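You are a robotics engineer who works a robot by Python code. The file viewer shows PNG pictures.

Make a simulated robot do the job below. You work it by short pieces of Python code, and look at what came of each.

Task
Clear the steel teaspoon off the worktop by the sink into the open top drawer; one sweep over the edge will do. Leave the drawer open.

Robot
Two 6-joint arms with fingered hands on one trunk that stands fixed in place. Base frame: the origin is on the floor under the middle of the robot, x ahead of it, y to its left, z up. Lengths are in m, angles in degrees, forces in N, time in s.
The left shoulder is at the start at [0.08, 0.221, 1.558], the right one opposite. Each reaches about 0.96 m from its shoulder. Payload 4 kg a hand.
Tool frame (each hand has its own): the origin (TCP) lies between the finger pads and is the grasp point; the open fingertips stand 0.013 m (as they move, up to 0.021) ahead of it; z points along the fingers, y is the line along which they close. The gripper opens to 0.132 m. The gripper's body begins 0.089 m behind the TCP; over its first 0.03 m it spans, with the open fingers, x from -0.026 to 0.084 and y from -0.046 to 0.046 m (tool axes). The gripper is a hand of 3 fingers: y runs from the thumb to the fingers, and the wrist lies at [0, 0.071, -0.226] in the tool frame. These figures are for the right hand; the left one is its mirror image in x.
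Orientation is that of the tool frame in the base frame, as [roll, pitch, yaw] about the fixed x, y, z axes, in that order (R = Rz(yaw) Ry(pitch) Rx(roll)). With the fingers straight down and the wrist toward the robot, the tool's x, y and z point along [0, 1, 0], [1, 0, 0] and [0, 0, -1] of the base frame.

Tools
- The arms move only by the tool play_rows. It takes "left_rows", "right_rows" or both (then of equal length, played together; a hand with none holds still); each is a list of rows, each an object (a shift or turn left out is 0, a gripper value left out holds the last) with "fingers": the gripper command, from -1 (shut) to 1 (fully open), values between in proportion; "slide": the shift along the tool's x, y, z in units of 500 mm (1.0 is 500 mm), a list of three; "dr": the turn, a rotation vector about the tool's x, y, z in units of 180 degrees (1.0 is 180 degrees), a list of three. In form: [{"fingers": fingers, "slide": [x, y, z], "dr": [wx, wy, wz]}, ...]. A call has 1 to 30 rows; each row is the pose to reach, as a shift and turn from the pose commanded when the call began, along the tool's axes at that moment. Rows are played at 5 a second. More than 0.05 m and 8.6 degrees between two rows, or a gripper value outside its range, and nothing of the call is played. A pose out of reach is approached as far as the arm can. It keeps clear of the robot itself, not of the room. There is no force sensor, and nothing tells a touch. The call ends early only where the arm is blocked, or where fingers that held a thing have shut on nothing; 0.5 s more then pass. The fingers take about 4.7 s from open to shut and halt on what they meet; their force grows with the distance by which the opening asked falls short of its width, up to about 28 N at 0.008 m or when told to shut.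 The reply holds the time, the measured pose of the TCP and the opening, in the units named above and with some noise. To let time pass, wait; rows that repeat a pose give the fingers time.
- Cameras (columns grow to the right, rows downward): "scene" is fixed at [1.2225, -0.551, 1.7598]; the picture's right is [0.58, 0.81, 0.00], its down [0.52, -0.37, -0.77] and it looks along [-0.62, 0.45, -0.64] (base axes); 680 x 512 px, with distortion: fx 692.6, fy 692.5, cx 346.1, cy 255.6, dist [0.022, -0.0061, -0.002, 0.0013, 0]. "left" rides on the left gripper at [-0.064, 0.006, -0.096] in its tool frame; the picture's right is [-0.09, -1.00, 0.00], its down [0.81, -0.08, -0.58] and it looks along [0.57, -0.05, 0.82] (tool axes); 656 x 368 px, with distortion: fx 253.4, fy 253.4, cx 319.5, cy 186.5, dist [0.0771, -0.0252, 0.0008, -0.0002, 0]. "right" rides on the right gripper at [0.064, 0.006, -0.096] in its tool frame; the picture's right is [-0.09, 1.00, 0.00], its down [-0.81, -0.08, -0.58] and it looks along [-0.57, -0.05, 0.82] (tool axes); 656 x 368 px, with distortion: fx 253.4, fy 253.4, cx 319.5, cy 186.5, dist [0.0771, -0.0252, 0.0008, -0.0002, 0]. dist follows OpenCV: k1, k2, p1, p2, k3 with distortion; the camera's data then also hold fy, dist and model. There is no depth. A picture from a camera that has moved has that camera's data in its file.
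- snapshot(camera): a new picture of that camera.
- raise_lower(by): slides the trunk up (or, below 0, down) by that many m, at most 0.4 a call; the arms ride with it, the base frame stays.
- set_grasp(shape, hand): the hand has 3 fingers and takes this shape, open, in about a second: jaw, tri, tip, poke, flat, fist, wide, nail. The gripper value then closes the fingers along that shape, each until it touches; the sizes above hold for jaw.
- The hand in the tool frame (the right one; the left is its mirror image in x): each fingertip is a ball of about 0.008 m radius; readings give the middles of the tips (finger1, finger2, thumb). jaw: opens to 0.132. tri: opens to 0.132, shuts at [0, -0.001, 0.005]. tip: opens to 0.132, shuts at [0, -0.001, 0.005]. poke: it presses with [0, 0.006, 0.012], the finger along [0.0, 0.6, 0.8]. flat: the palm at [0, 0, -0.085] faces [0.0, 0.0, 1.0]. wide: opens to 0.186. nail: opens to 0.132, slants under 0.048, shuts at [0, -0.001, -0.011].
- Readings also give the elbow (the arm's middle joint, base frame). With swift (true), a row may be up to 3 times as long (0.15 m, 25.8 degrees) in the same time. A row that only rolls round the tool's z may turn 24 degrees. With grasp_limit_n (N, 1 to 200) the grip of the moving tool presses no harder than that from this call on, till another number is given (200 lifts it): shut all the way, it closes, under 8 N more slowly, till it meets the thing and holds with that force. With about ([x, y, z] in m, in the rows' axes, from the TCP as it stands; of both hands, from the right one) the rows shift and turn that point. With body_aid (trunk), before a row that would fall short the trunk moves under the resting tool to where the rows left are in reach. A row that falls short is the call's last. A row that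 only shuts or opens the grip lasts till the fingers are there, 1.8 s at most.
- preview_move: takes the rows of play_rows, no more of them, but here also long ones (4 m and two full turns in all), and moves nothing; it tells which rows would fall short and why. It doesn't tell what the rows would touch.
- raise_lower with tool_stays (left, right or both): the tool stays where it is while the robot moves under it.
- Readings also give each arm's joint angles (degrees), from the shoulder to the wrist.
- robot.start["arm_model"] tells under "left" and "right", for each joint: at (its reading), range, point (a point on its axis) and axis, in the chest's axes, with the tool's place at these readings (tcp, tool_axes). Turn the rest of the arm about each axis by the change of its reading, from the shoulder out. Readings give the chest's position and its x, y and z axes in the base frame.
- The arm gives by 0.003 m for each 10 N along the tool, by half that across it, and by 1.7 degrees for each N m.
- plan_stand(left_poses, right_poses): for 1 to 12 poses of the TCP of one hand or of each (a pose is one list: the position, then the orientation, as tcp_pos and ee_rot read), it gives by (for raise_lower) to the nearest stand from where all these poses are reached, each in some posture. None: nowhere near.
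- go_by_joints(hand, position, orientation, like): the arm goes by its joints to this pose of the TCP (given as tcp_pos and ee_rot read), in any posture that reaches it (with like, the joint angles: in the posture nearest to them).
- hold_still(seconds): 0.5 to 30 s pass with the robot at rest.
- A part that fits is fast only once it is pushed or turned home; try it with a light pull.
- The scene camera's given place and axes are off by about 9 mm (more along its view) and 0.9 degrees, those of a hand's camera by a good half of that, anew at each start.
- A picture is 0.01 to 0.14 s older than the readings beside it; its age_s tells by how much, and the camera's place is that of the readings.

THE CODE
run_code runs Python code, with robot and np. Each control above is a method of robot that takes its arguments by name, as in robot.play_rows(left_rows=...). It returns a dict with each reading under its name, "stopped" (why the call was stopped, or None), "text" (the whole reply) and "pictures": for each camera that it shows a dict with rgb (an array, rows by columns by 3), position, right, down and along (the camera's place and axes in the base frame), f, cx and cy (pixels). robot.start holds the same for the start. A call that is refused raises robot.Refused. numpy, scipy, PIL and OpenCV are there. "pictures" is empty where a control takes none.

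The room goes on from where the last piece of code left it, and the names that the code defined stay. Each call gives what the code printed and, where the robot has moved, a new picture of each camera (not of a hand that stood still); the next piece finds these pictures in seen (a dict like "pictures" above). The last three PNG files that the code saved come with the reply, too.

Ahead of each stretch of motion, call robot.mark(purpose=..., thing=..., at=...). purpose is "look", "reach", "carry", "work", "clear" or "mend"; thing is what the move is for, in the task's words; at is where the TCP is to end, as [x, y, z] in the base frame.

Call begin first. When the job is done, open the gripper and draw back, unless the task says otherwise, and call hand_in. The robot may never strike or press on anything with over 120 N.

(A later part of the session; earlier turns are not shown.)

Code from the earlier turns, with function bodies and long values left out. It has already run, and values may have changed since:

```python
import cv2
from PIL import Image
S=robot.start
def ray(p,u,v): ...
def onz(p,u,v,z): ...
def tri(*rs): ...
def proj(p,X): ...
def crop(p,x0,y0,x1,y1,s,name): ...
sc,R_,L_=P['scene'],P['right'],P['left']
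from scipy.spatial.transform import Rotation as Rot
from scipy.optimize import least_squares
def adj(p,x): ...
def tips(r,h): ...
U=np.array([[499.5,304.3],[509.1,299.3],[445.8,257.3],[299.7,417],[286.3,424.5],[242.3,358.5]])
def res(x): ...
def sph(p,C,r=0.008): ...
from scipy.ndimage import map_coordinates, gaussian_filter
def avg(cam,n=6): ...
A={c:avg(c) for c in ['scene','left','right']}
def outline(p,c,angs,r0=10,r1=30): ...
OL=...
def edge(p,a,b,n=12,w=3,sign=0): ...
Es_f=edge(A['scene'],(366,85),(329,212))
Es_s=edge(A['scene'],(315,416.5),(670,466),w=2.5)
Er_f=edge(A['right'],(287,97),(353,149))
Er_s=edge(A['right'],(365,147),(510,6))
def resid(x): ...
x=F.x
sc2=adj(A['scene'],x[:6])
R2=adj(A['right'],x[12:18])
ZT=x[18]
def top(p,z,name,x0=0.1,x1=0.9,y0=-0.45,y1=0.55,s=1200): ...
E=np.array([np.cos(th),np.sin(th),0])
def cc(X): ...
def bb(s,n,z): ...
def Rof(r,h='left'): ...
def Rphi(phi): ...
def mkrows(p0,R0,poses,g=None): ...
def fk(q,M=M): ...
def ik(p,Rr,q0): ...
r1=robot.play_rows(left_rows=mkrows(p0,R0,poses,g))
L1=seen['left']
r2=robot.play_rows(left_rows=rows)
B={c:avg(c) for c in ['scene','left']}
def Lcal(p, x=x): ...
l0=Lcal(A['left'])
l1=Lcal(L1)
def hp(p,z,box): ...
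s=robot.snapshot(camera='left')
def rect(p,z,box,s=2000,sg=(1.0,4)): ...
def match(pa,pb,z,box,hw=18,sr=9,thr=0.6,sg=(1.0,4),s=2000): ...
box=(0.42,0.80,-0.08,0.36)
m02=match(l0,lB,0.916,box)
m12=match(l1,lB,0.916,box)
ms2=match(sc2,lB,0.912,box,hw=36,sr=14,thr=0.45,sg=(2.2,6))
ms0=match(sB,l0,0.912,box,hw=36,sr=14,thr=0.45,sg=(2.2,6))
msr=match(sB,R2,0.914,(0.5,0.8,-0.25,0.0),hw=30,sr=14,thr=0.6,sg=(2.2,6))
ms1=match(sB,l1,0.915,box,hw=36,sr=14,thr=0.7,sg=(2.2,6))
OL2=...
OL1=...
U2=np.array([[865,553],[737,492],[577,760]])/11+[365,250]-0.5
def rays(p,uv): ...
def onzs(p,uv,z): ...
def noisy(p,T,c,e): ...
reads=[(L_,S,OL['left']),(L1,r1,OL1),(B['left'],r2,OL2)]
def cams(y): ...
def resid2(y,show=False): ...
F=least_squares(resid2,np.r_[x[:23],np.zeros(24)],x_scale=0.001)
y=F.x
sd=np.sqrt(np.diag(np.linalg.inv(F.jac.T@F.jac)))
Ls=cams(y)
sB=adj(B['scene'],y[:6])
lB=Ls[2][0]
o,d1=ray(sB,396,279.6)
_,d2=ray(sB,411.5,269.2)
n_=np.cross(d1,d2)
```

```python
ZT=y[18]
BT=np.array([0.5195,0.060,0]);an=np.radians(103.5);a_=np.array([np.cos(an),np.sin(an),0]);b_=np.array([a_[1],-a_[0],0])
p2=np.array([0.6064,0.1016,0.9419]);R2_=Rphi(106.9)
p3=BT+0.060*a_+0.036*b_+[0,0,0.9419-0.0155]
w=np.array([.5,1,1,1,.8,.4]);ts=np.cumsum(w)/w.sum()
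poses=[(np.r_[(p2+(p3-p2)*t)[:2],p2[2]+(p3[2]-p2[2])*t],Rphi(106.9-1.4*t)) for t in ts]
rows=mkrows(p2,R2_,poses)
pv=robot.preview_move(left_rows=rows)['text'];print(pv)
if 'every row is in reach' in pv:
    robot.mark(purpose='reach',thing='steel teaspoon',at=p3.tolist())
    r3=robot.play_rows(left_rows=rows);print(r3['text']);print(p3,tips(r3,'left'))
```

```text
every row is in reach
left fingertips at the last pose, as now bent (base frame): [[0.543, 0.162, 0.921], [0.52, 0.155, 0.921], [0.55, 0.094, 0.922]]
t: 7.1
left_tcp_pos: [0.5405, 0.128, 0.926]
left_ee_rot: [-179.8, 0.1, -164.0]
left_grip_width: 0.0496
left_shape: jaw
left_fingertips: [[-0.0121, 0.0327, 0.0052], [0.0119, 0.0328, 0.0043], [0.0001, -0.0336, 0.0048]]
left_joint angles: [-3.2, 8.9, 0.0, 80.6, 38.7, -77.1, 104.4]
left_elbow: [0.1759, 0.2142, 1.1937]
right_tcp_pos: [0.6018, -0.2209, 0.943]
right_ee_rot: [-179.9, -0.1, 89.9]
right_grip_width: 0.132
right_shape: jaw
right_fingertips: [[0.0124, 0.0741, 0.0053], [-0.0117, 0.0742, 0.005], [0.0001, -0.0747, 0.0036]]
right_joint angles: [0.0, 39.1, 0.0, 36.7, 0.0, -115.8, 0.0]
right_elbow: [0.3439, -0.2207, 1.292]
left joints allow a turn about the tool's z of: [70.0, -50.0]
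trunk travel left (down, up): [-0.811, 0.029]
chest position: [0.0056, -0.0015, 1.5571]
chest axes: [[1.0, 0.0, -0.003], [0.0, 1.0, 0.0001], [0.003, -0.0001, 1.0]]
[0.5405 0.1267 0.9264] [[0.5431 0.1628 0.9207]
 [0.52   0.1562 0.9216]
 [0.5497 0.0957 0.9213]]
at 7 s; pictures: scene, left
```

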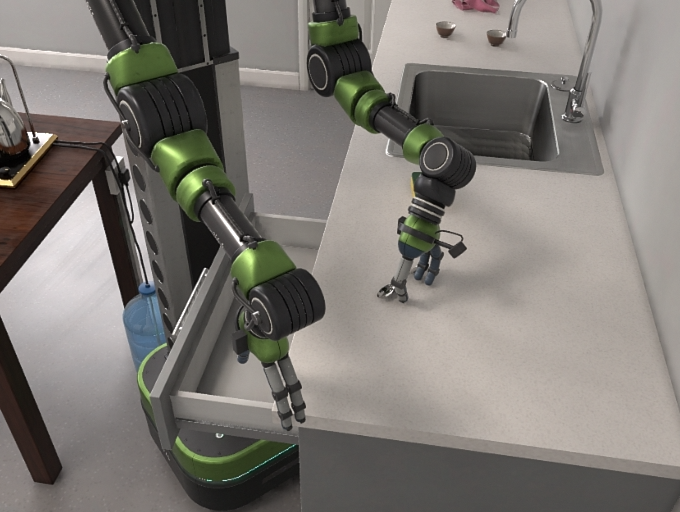

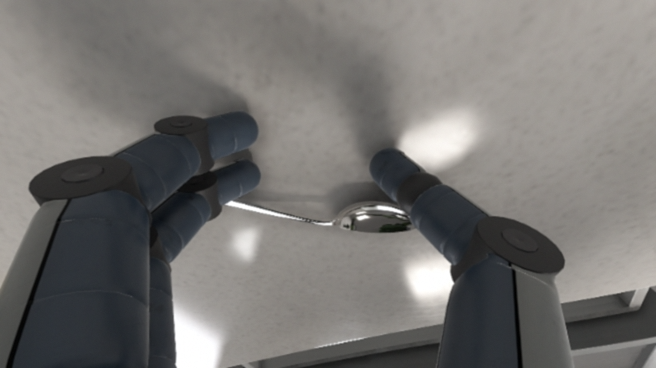

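```python
Cc={c:avg(c,4) for c in ['scene','left']}
l3=Lcal(Cc['left'],y);sC=adj(Cc['scene'],y[:6]);sA=adj(A['scene'],y[:6])
bx=(0.38,0.72,-0.08,0.32)
m23=match(lB,l3,ZT,bx,thr=0.75);ms3=match(sA,l3,ZT,bx,hw=36,sr=14,thr=0.7,sg=(2.2,6));print(len(m23),len(ms3))
def r3f(e):
    c,T=noisy(l3,tips(r3,'left'),np.array(r3['left_tcp_pos']),e)
    return np.r_[((onzs(lB,m23[:,:2],ZT)-onzs(c,m23[:,2:4],ZT))[:,:2]/0.0002).ravel(),((onzs(sA,ms3[:,:2],ZT)-onzs(c,ms3[:,2:4],ZT))[:,:2]/0.0004).ravel()]
f3=least_squares(r3f,np.zeros(6),x_scale=0.001,loss='soft_l1');print(f3.x,f3.fun.std())
l3c,T3=noisy(l3,tips(r3,'left'),np.array(r3['left_tcp_pos']),f3.x);print(T3,'gap',T3[:,2]-0.008-ZT)
o,d1=ray(lB,245,260.2);_,d2=ray(lB,186,246.5);n_=np.cross(d1,d2)
for uv in [(300,219),(270,212.5),(232,203)]:
    o2,d=ray(l3c,*uv);print(o2+d*((o-o2)@n_)/(d@n_))
crop(l3c,180,90,460,270,5,'a.png')
for z in (0.845,):print('far side',cc(onz(sC,300,220,z)))
steps=np.array([.005,.008,.010]+[.012]*16+[.009,.005])
p=p3.copy();poses=[];dist=0
for ds in steps:
    u=np.clip((dist+ds/2-0.02)/0.13,0,1);d=np.radians(196+25*u);p=p+ds*np.array([np.cos(d),np.sin(d),0]);dist+=ds
    u=np.clip((dist-0.02)/0.13,0,1)
    poses.append((p-[0,0,0.001*min(1,dist/0.013)],Rphi(105.5+20*u)))
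q=np.array(r3['left_joint angles'])
for pp,Rr in poses[::2]:
    q=ik(pp,Rr,q);print(pp,cc(pp),q.round(0))
rows=mkrows(p3,Rphi(105.5),poses)
print(robot.preview_move(left_rows=[{'slide':[0,0,0]}])['text'])
print(robot.preview_move(left_rows=rows)['text'])
```

```text
scene [0. 0. 0.]
left [0. 0. 0.]
103 19
[ 0.0024  0.0007 -0.0001  0.0001 -0.0014  0.0022] 0.4026791349950881
[[0.5455 0.1635 0.9206]
 [0.5224 0.1569 0.9214]
 [0.5522 0.0964 0.9212]] gap [0.002  0.0028 0.0026]
[0.5025 0.121  0.9203]
[0.4982 0.1371 0.9171]
[0.4959 0.1577 0.9154]
far side [ 0.5784 -0.0747  0.845 ]
[0.5357 0.1254 0.926 ] [0.3098 0.1889 0.926 ] [ -4.   9.  -0.  81.  39. -77. 104.]
[0.5184 0.1204 0.9254] [0.3186 0.1732 0.9254] [ -4.   6.   0.  84.  38. -77. 106.]
[0.4957 0.1126 0.9254] [0.3292 0.1517 0.9254] [ -6.   2.  -0.  89.  37. -74. 111.]
[0.4737 0.1031 0.9254] [0.338  0.1294 0.9254] [ -8.  -2.  -0.  93.  35. -71. 116.]
[0.4525 0.0918 0.9254] [0.3451 0.1064 0.9254] [-11.  -5.   0.  97.  33. -68. 122.]
[0.4323 0.0788 0.9254] [0.3503 0.083  0.9254] [-14.  -8.   0. 100.  30. -64. 128.]
[0.4133 0.0642 0.9254] [0.3535 0.0592 0.9254] [-19. -11.  -0. 102.  27. -60. 136.]
[0.3951 0.0485 0.9254] [0.3553 0.0353 0.9254] [-23. -13.  -0. 104.  24. -58. 141.]
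[0.377  0.0328 0.9254] [0.357  0.0113 0.9254] [-27. -14.  -0. 105.  21. -56. 146.]
[0.3589 0.017  0.9254] [ 0.3588 -0.0126  0.9254] [-32. -16.   0. 106.  18. -54. 151.]
[0.3483 0.0078 0.9254] [ 0.3598 -0.0266  0.9254] [-34. -16.  -0. 106.  16. -53. 155.]
every row is in reach
left fingertips at the last pose, as now bent (base frame): [[0.543, 0.162, 0.921], [0.52, 0.155, 0.921], [0.55, 0.094, 0.922]]
every row is in reach
left fingertips at the last pose, as now bent (base frame): [[0.339, 0.041, 0.919], [0.32, 0.027, 0.919], [0.369, -0.02, 0.92]]
at 7 s; pictures: scene, a.png
```

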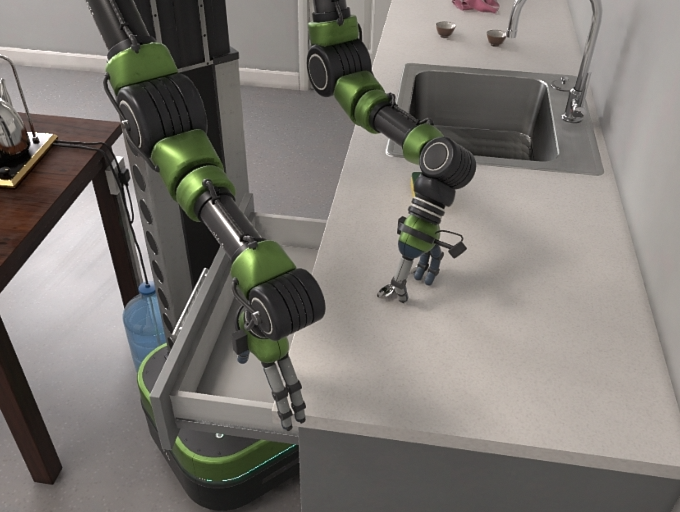

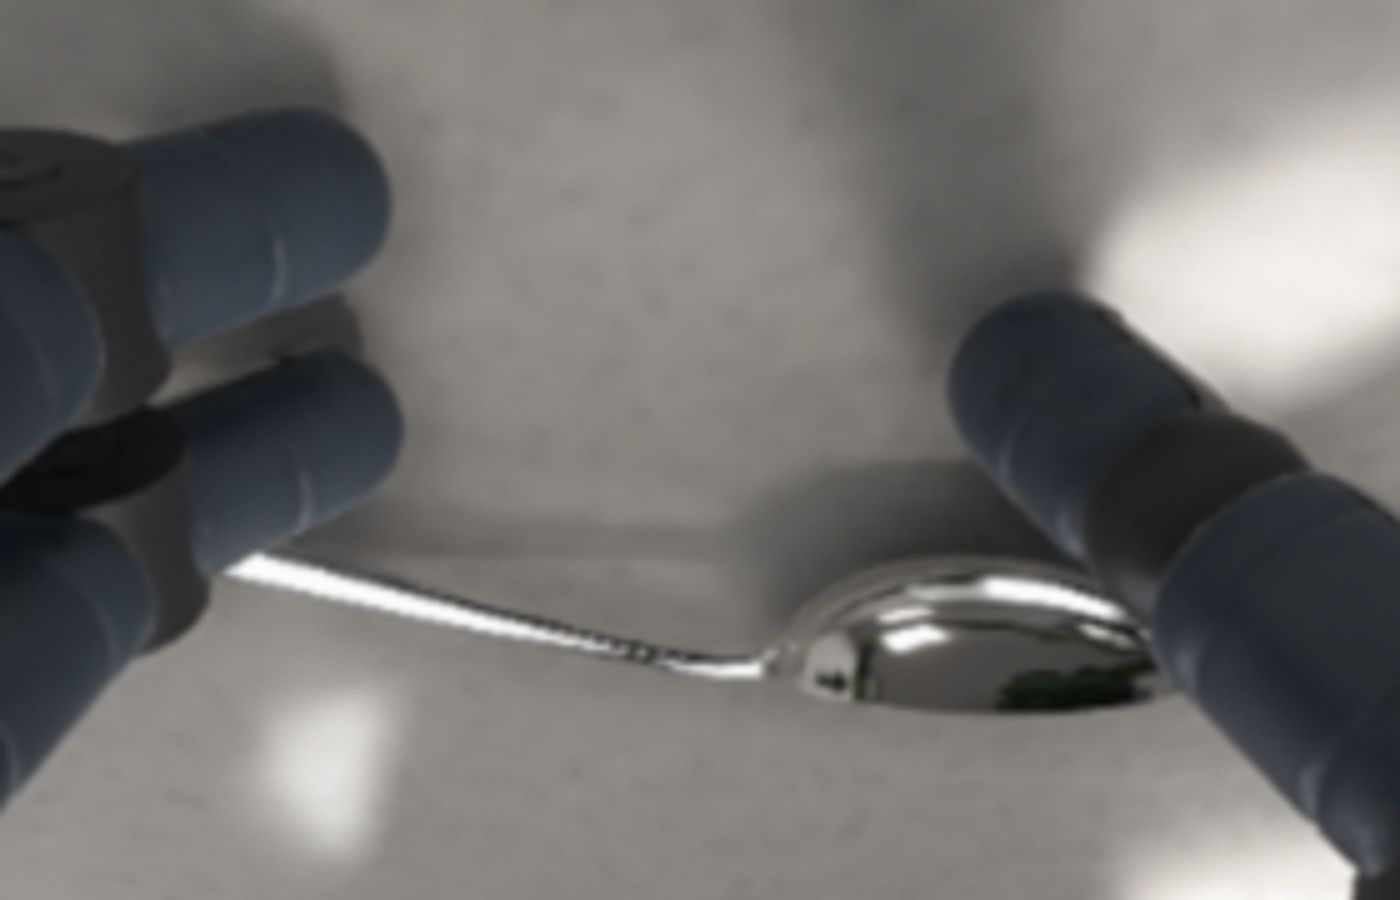

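```python
p4,R4=poses[-1]
robot.mark(purpose='work',thing='steel teaspoon',at=p4.tolist())
r4=robot.play_rows(left_rows=rows);print(r4['text']);print(p4,tips(r4,'left'))
```

```text
t: 11.7
left_tcp_pos: [0.35, 0.0071, 0.9242]
left_ee_rot: [-180.0, 0.3, -144.4]
left_grip_width: 0.0496
left_shape: jaw
left_fingertips: [[-0.0121, 0.0327, 0.0052], [0.0119, 0.0328, 0.0043], [0.0001, -0.0336, 0.0048]]
left_joint angles: [-34.8, -16.3, 0.0, 106.4, 15.4, -52.7, 155.1]
left_elbow: [0.0241, 0.2614, 1.1881]
right_tcp_pos: [0.6009, -0.2208, 0.9428]
right_ee_rot: [-179.9, -0.1, 89.9]
right_grip_width: 0.132
right_shape: jaw
right_fingertips: [[0.0124, 0.0741, 0.0053], [-0.0117, 0.0742, 0.005], [0.0001, -0.0747, 0.0036]]
right_joint angles: [0.0, 39.3, 0.0, 36.3, 0.0, -115.6, 0.0]
right_elbow: [0.3476, -0.2195, 1.2943]
left joints allow a turn about the tool's z of: [100.0, -10.0]
trunk travel left (down, up): [-0.811, 0.029]
chest position: [0.0034, -0.0012, 1.5591]
chest axes: [[1.0, 0.0, -0.0022], [0.0, 1.0, 0.0002], [0.0022, -0.0002, 1.0]]
[0.3483 0.0078 0.9254] [[ 0.3408  0.0407  0.9191]
 [ 0.3212  0.0269  0.9198]
 [ 0.3695 -0.0203  0.9194]]
at 12 s; pictures: scene, left
```

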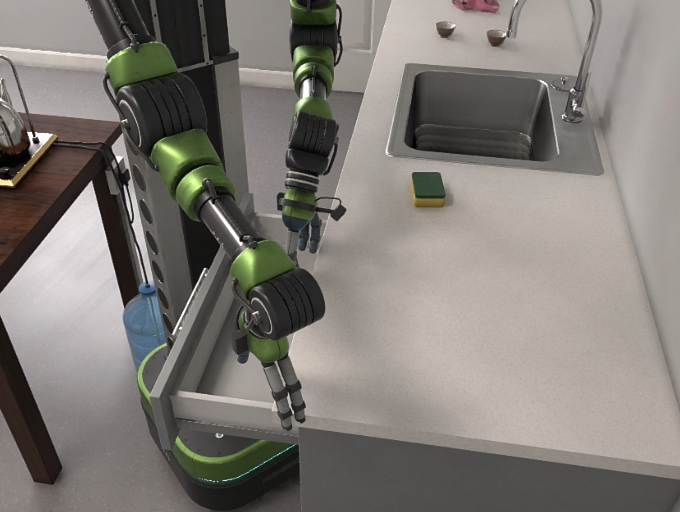

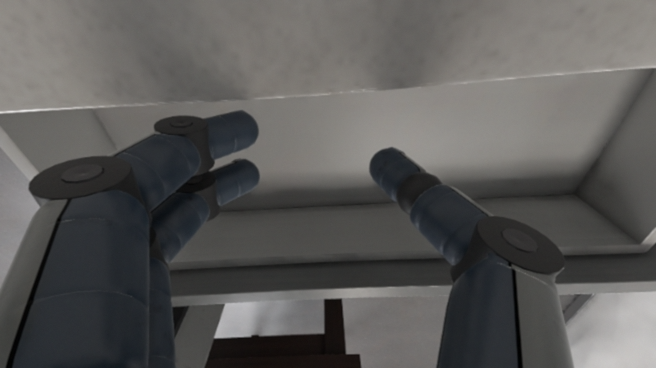

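```python
D={c:avg(c,3) for c in ['scene','right']}
crop(D['scene'],190,190,370,430,5,'a.png');Image.fromarray(D['right']['rgb']).save('b.png')
p5=bb(0.385,-0.065,1.02);R5=Rot.from_rotvec(-np.radians(22)*E)*Rphi(118)
print(R5.apply([0,0,1]),cc(p5+R5.apply([-0.064,0.006,-0.096])))
w=np.array([.5]+[1]*9+[.7,.35]);ts=np.cumsum(w)/w.sum();dv=(R5*R4.inv()).as_rotvec()
poses5=[(p4+(p5-p4)*[t,t,1-(1-t)**1.5],Rot.from_rotvec(dv*t)*R4) for t in ts]
q=np.array(r4['left_joint angles'])
for pp,Rr in poses5[1::2]:
    q=ik(pp,Rr,q);print(pp,q.round(0),fk(q)[2][[3,5]].ravel())
rows5=mkrows(p4,R4,poses5,np.linspace(-0.24,1,13)[1:])
print(robot.preview_move(left_rows=rows5)['text'])
```

```text
scene [0. 0. 0.]
right [0. 0. 0.]
[ 0.2641  0.2657 -0.9272] [ 0.3718 -0.0426  1.1326]
[0.3419 0.0065 0.9448] [-38. -17.   0. 111.  11. -55. 158.] [0.0224 0.2663 1.1887 0.2938 0.0555 1.1711]
[0.3334 0.0047 0.9683] [-42. -18.   0. 115.   4. -59. 162.] [0.0218 0.275  1.19   0.2755 0.0426 1.1945]
[0.3249 0.0029 0.9887] [-47. -19.  -0. 119.  -2. -62. 165.] [0.0242 0.2824 1.1908 0.2569 0.0299 1.2136]
[0.3164 0.0011 1.0053] [-52. -19.   0. 121.  -8. -65. 168.] [0.0288 0.2882 1.1911 0.2382 0.0176 1.2279]
[ 0.3078 -0.0007  1.017 ] [-57. -19.   0. 123. -14. -68. 170.] [0.0348 0.2926 1.1912 0.2194 0.0057 1.2363]
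[ 0.3034 -0.0017  1.02  ] [-60. -19.   0. 123. -17. -69. 171.] [ 0.0382  0.2945  1.1911  0.2095 -0.0003  1.2371]
every row is in reach
left fingertips at the last pose, as now bent (base frame): [[0.299, 0.033, 1.022], [0.279, 0.023, 1.013], [0.321, -0.031, 1.011]]
at 12 s; pictures: scene, a.png, b.png
```

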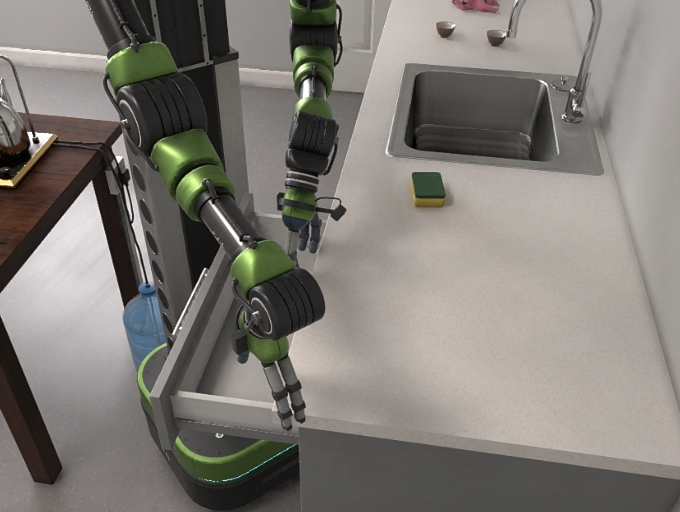

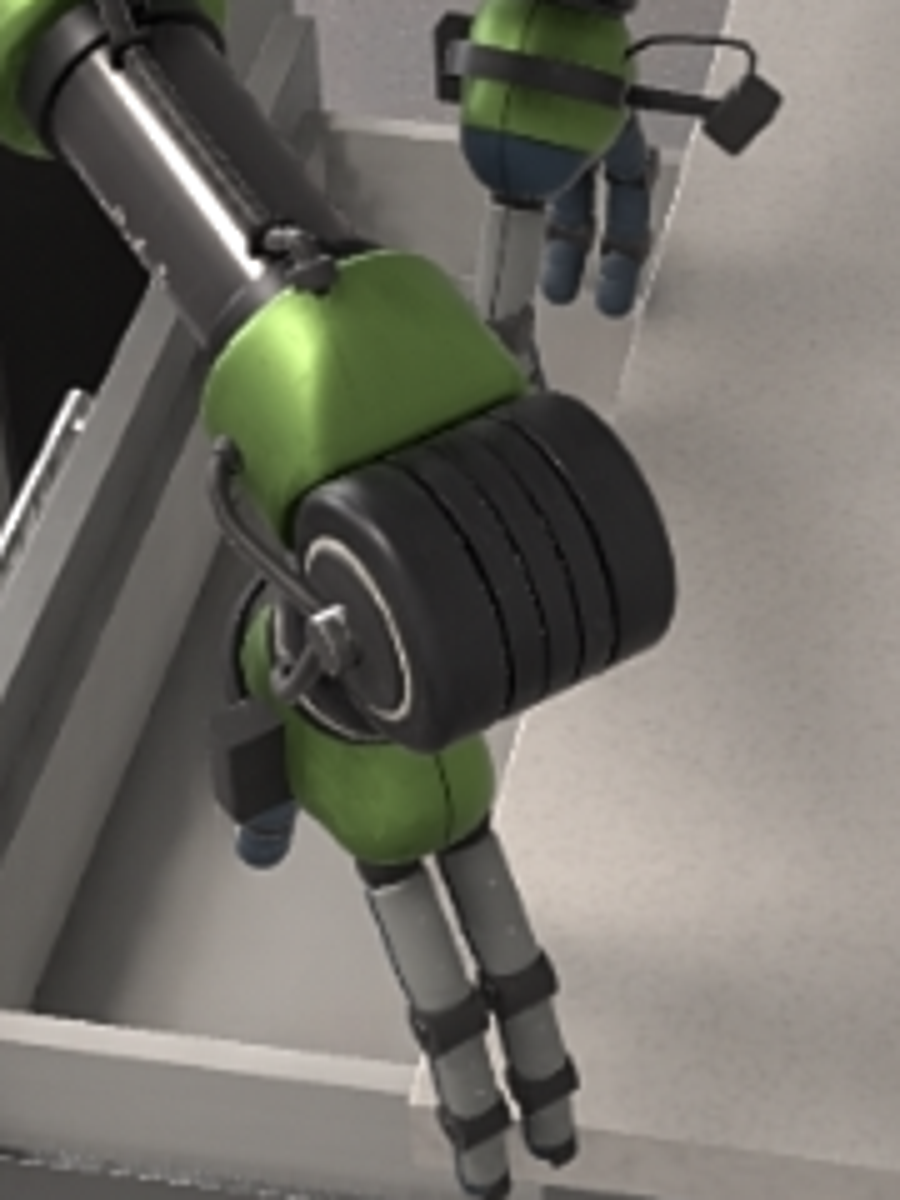

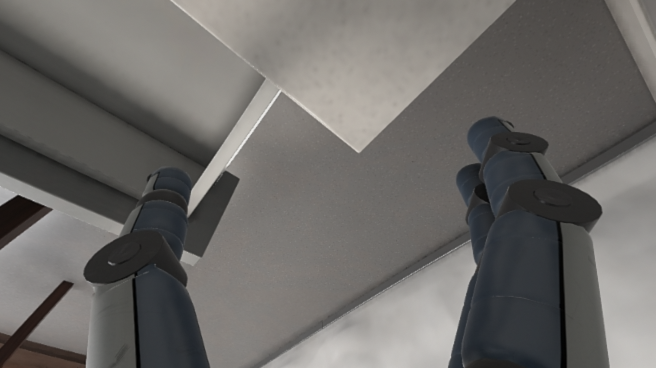

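```python
p5=bb(0.38,-0.068,1.0);R5=Rot.from_rotvec(-np.radians(22)*E)*Rphi(112)
dv=(R5*R4.inv()).as_rotvec()
w=np.array([.6]+[1]*11+[.7,.35]);ts=np.cumsum(w)/w.sum()
poses5=[(p4+(p5-p4)*[t,t,1-(1-t)**1.7],Rot.from_rotvec(dv*t)*R4) for t in ts]
rows5=mkrows(p4,R4,poses5,np.linspace(-0.24,1,15)[1:])
pv=robot.preview_move(left_rows=rows5)['text'];print(pv)
if 'every row is in reach' in pv:
    robot.mark(purpose='clear',thing='steel teaspoon',at=p5.tolist())
    r5=robot.play_rows(left_rows=rows5);print(r5['text'])
```

```text
every row is in reach
left fingertips at the last pose, as now bent (base frame): [[0.304, 0.027, 1.003], [0.283, 0.019, 0.994], [0.32, -0.038, 0.99]]
t: 15.0
left_tcp_pos: [0.3049, -0.0078, 0.9991]
left_ee_rot: [171.0, 20.4, -159.2]
left_grip_width: 0.1319
left_shape: jaw
left_fingertips: [[-0.0118, 0.074, 0.0049], [0.0123, 0.074, 0.0052], [0.0, -0.0762, 0.0038]]
left_joint angles: [-59.4, -18.2, 0.0, 119.2, -13.2, -66.8, 166.0]
left_elbow: [0.0388, 0.2885, 1.1905]
right_tcp_pos: [0.6009, -0.2209, 0.9427]
right_ee_rot: [-179.9, -0.1, 89.9]
right_grip_width: 0.132
right_shape: jaw
right_fingertips: [[0.0124, 0.0741, 0.0053], [-0.0117, 0.0742, 0.005], [0.0001, -0.0747, 0.0036]]
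right_joint angles: [0.0, 39.3, 0.0, 36.2, 0.0, -115.5, 0.0]
right_elbow: [0.3476, -0.2195, 1.2943]
left joints allow a turn about the tool's z of: [80.0, 0.0]
trunk travel left (down, up): [-0.811, 0.029]
chest position: [0.0033, -0.0013, 1.5591]
chest axes: [[1.0, 0.0, -0.0022], [0.0, 1.0, 0.0003], [0.0022, -0.0003, 1.0]]
at 15 s; pictures: scene, left
```

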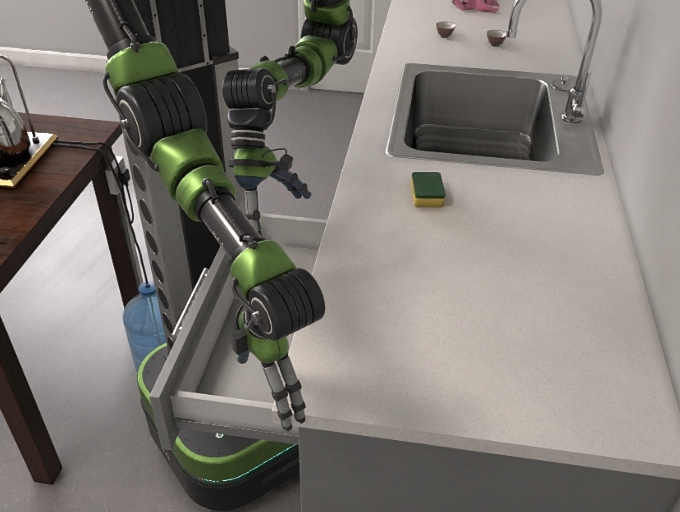

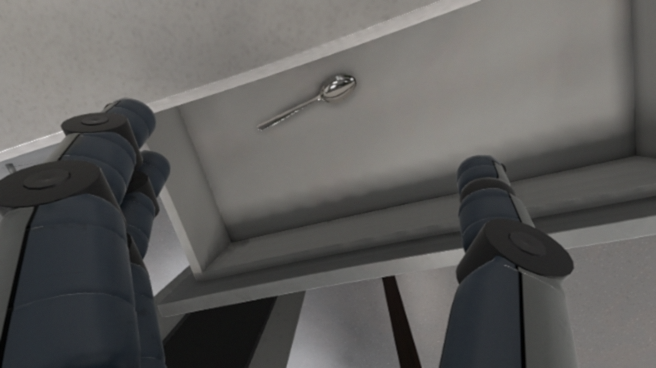

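Request:
hand_in()

```text
Handed in.
```

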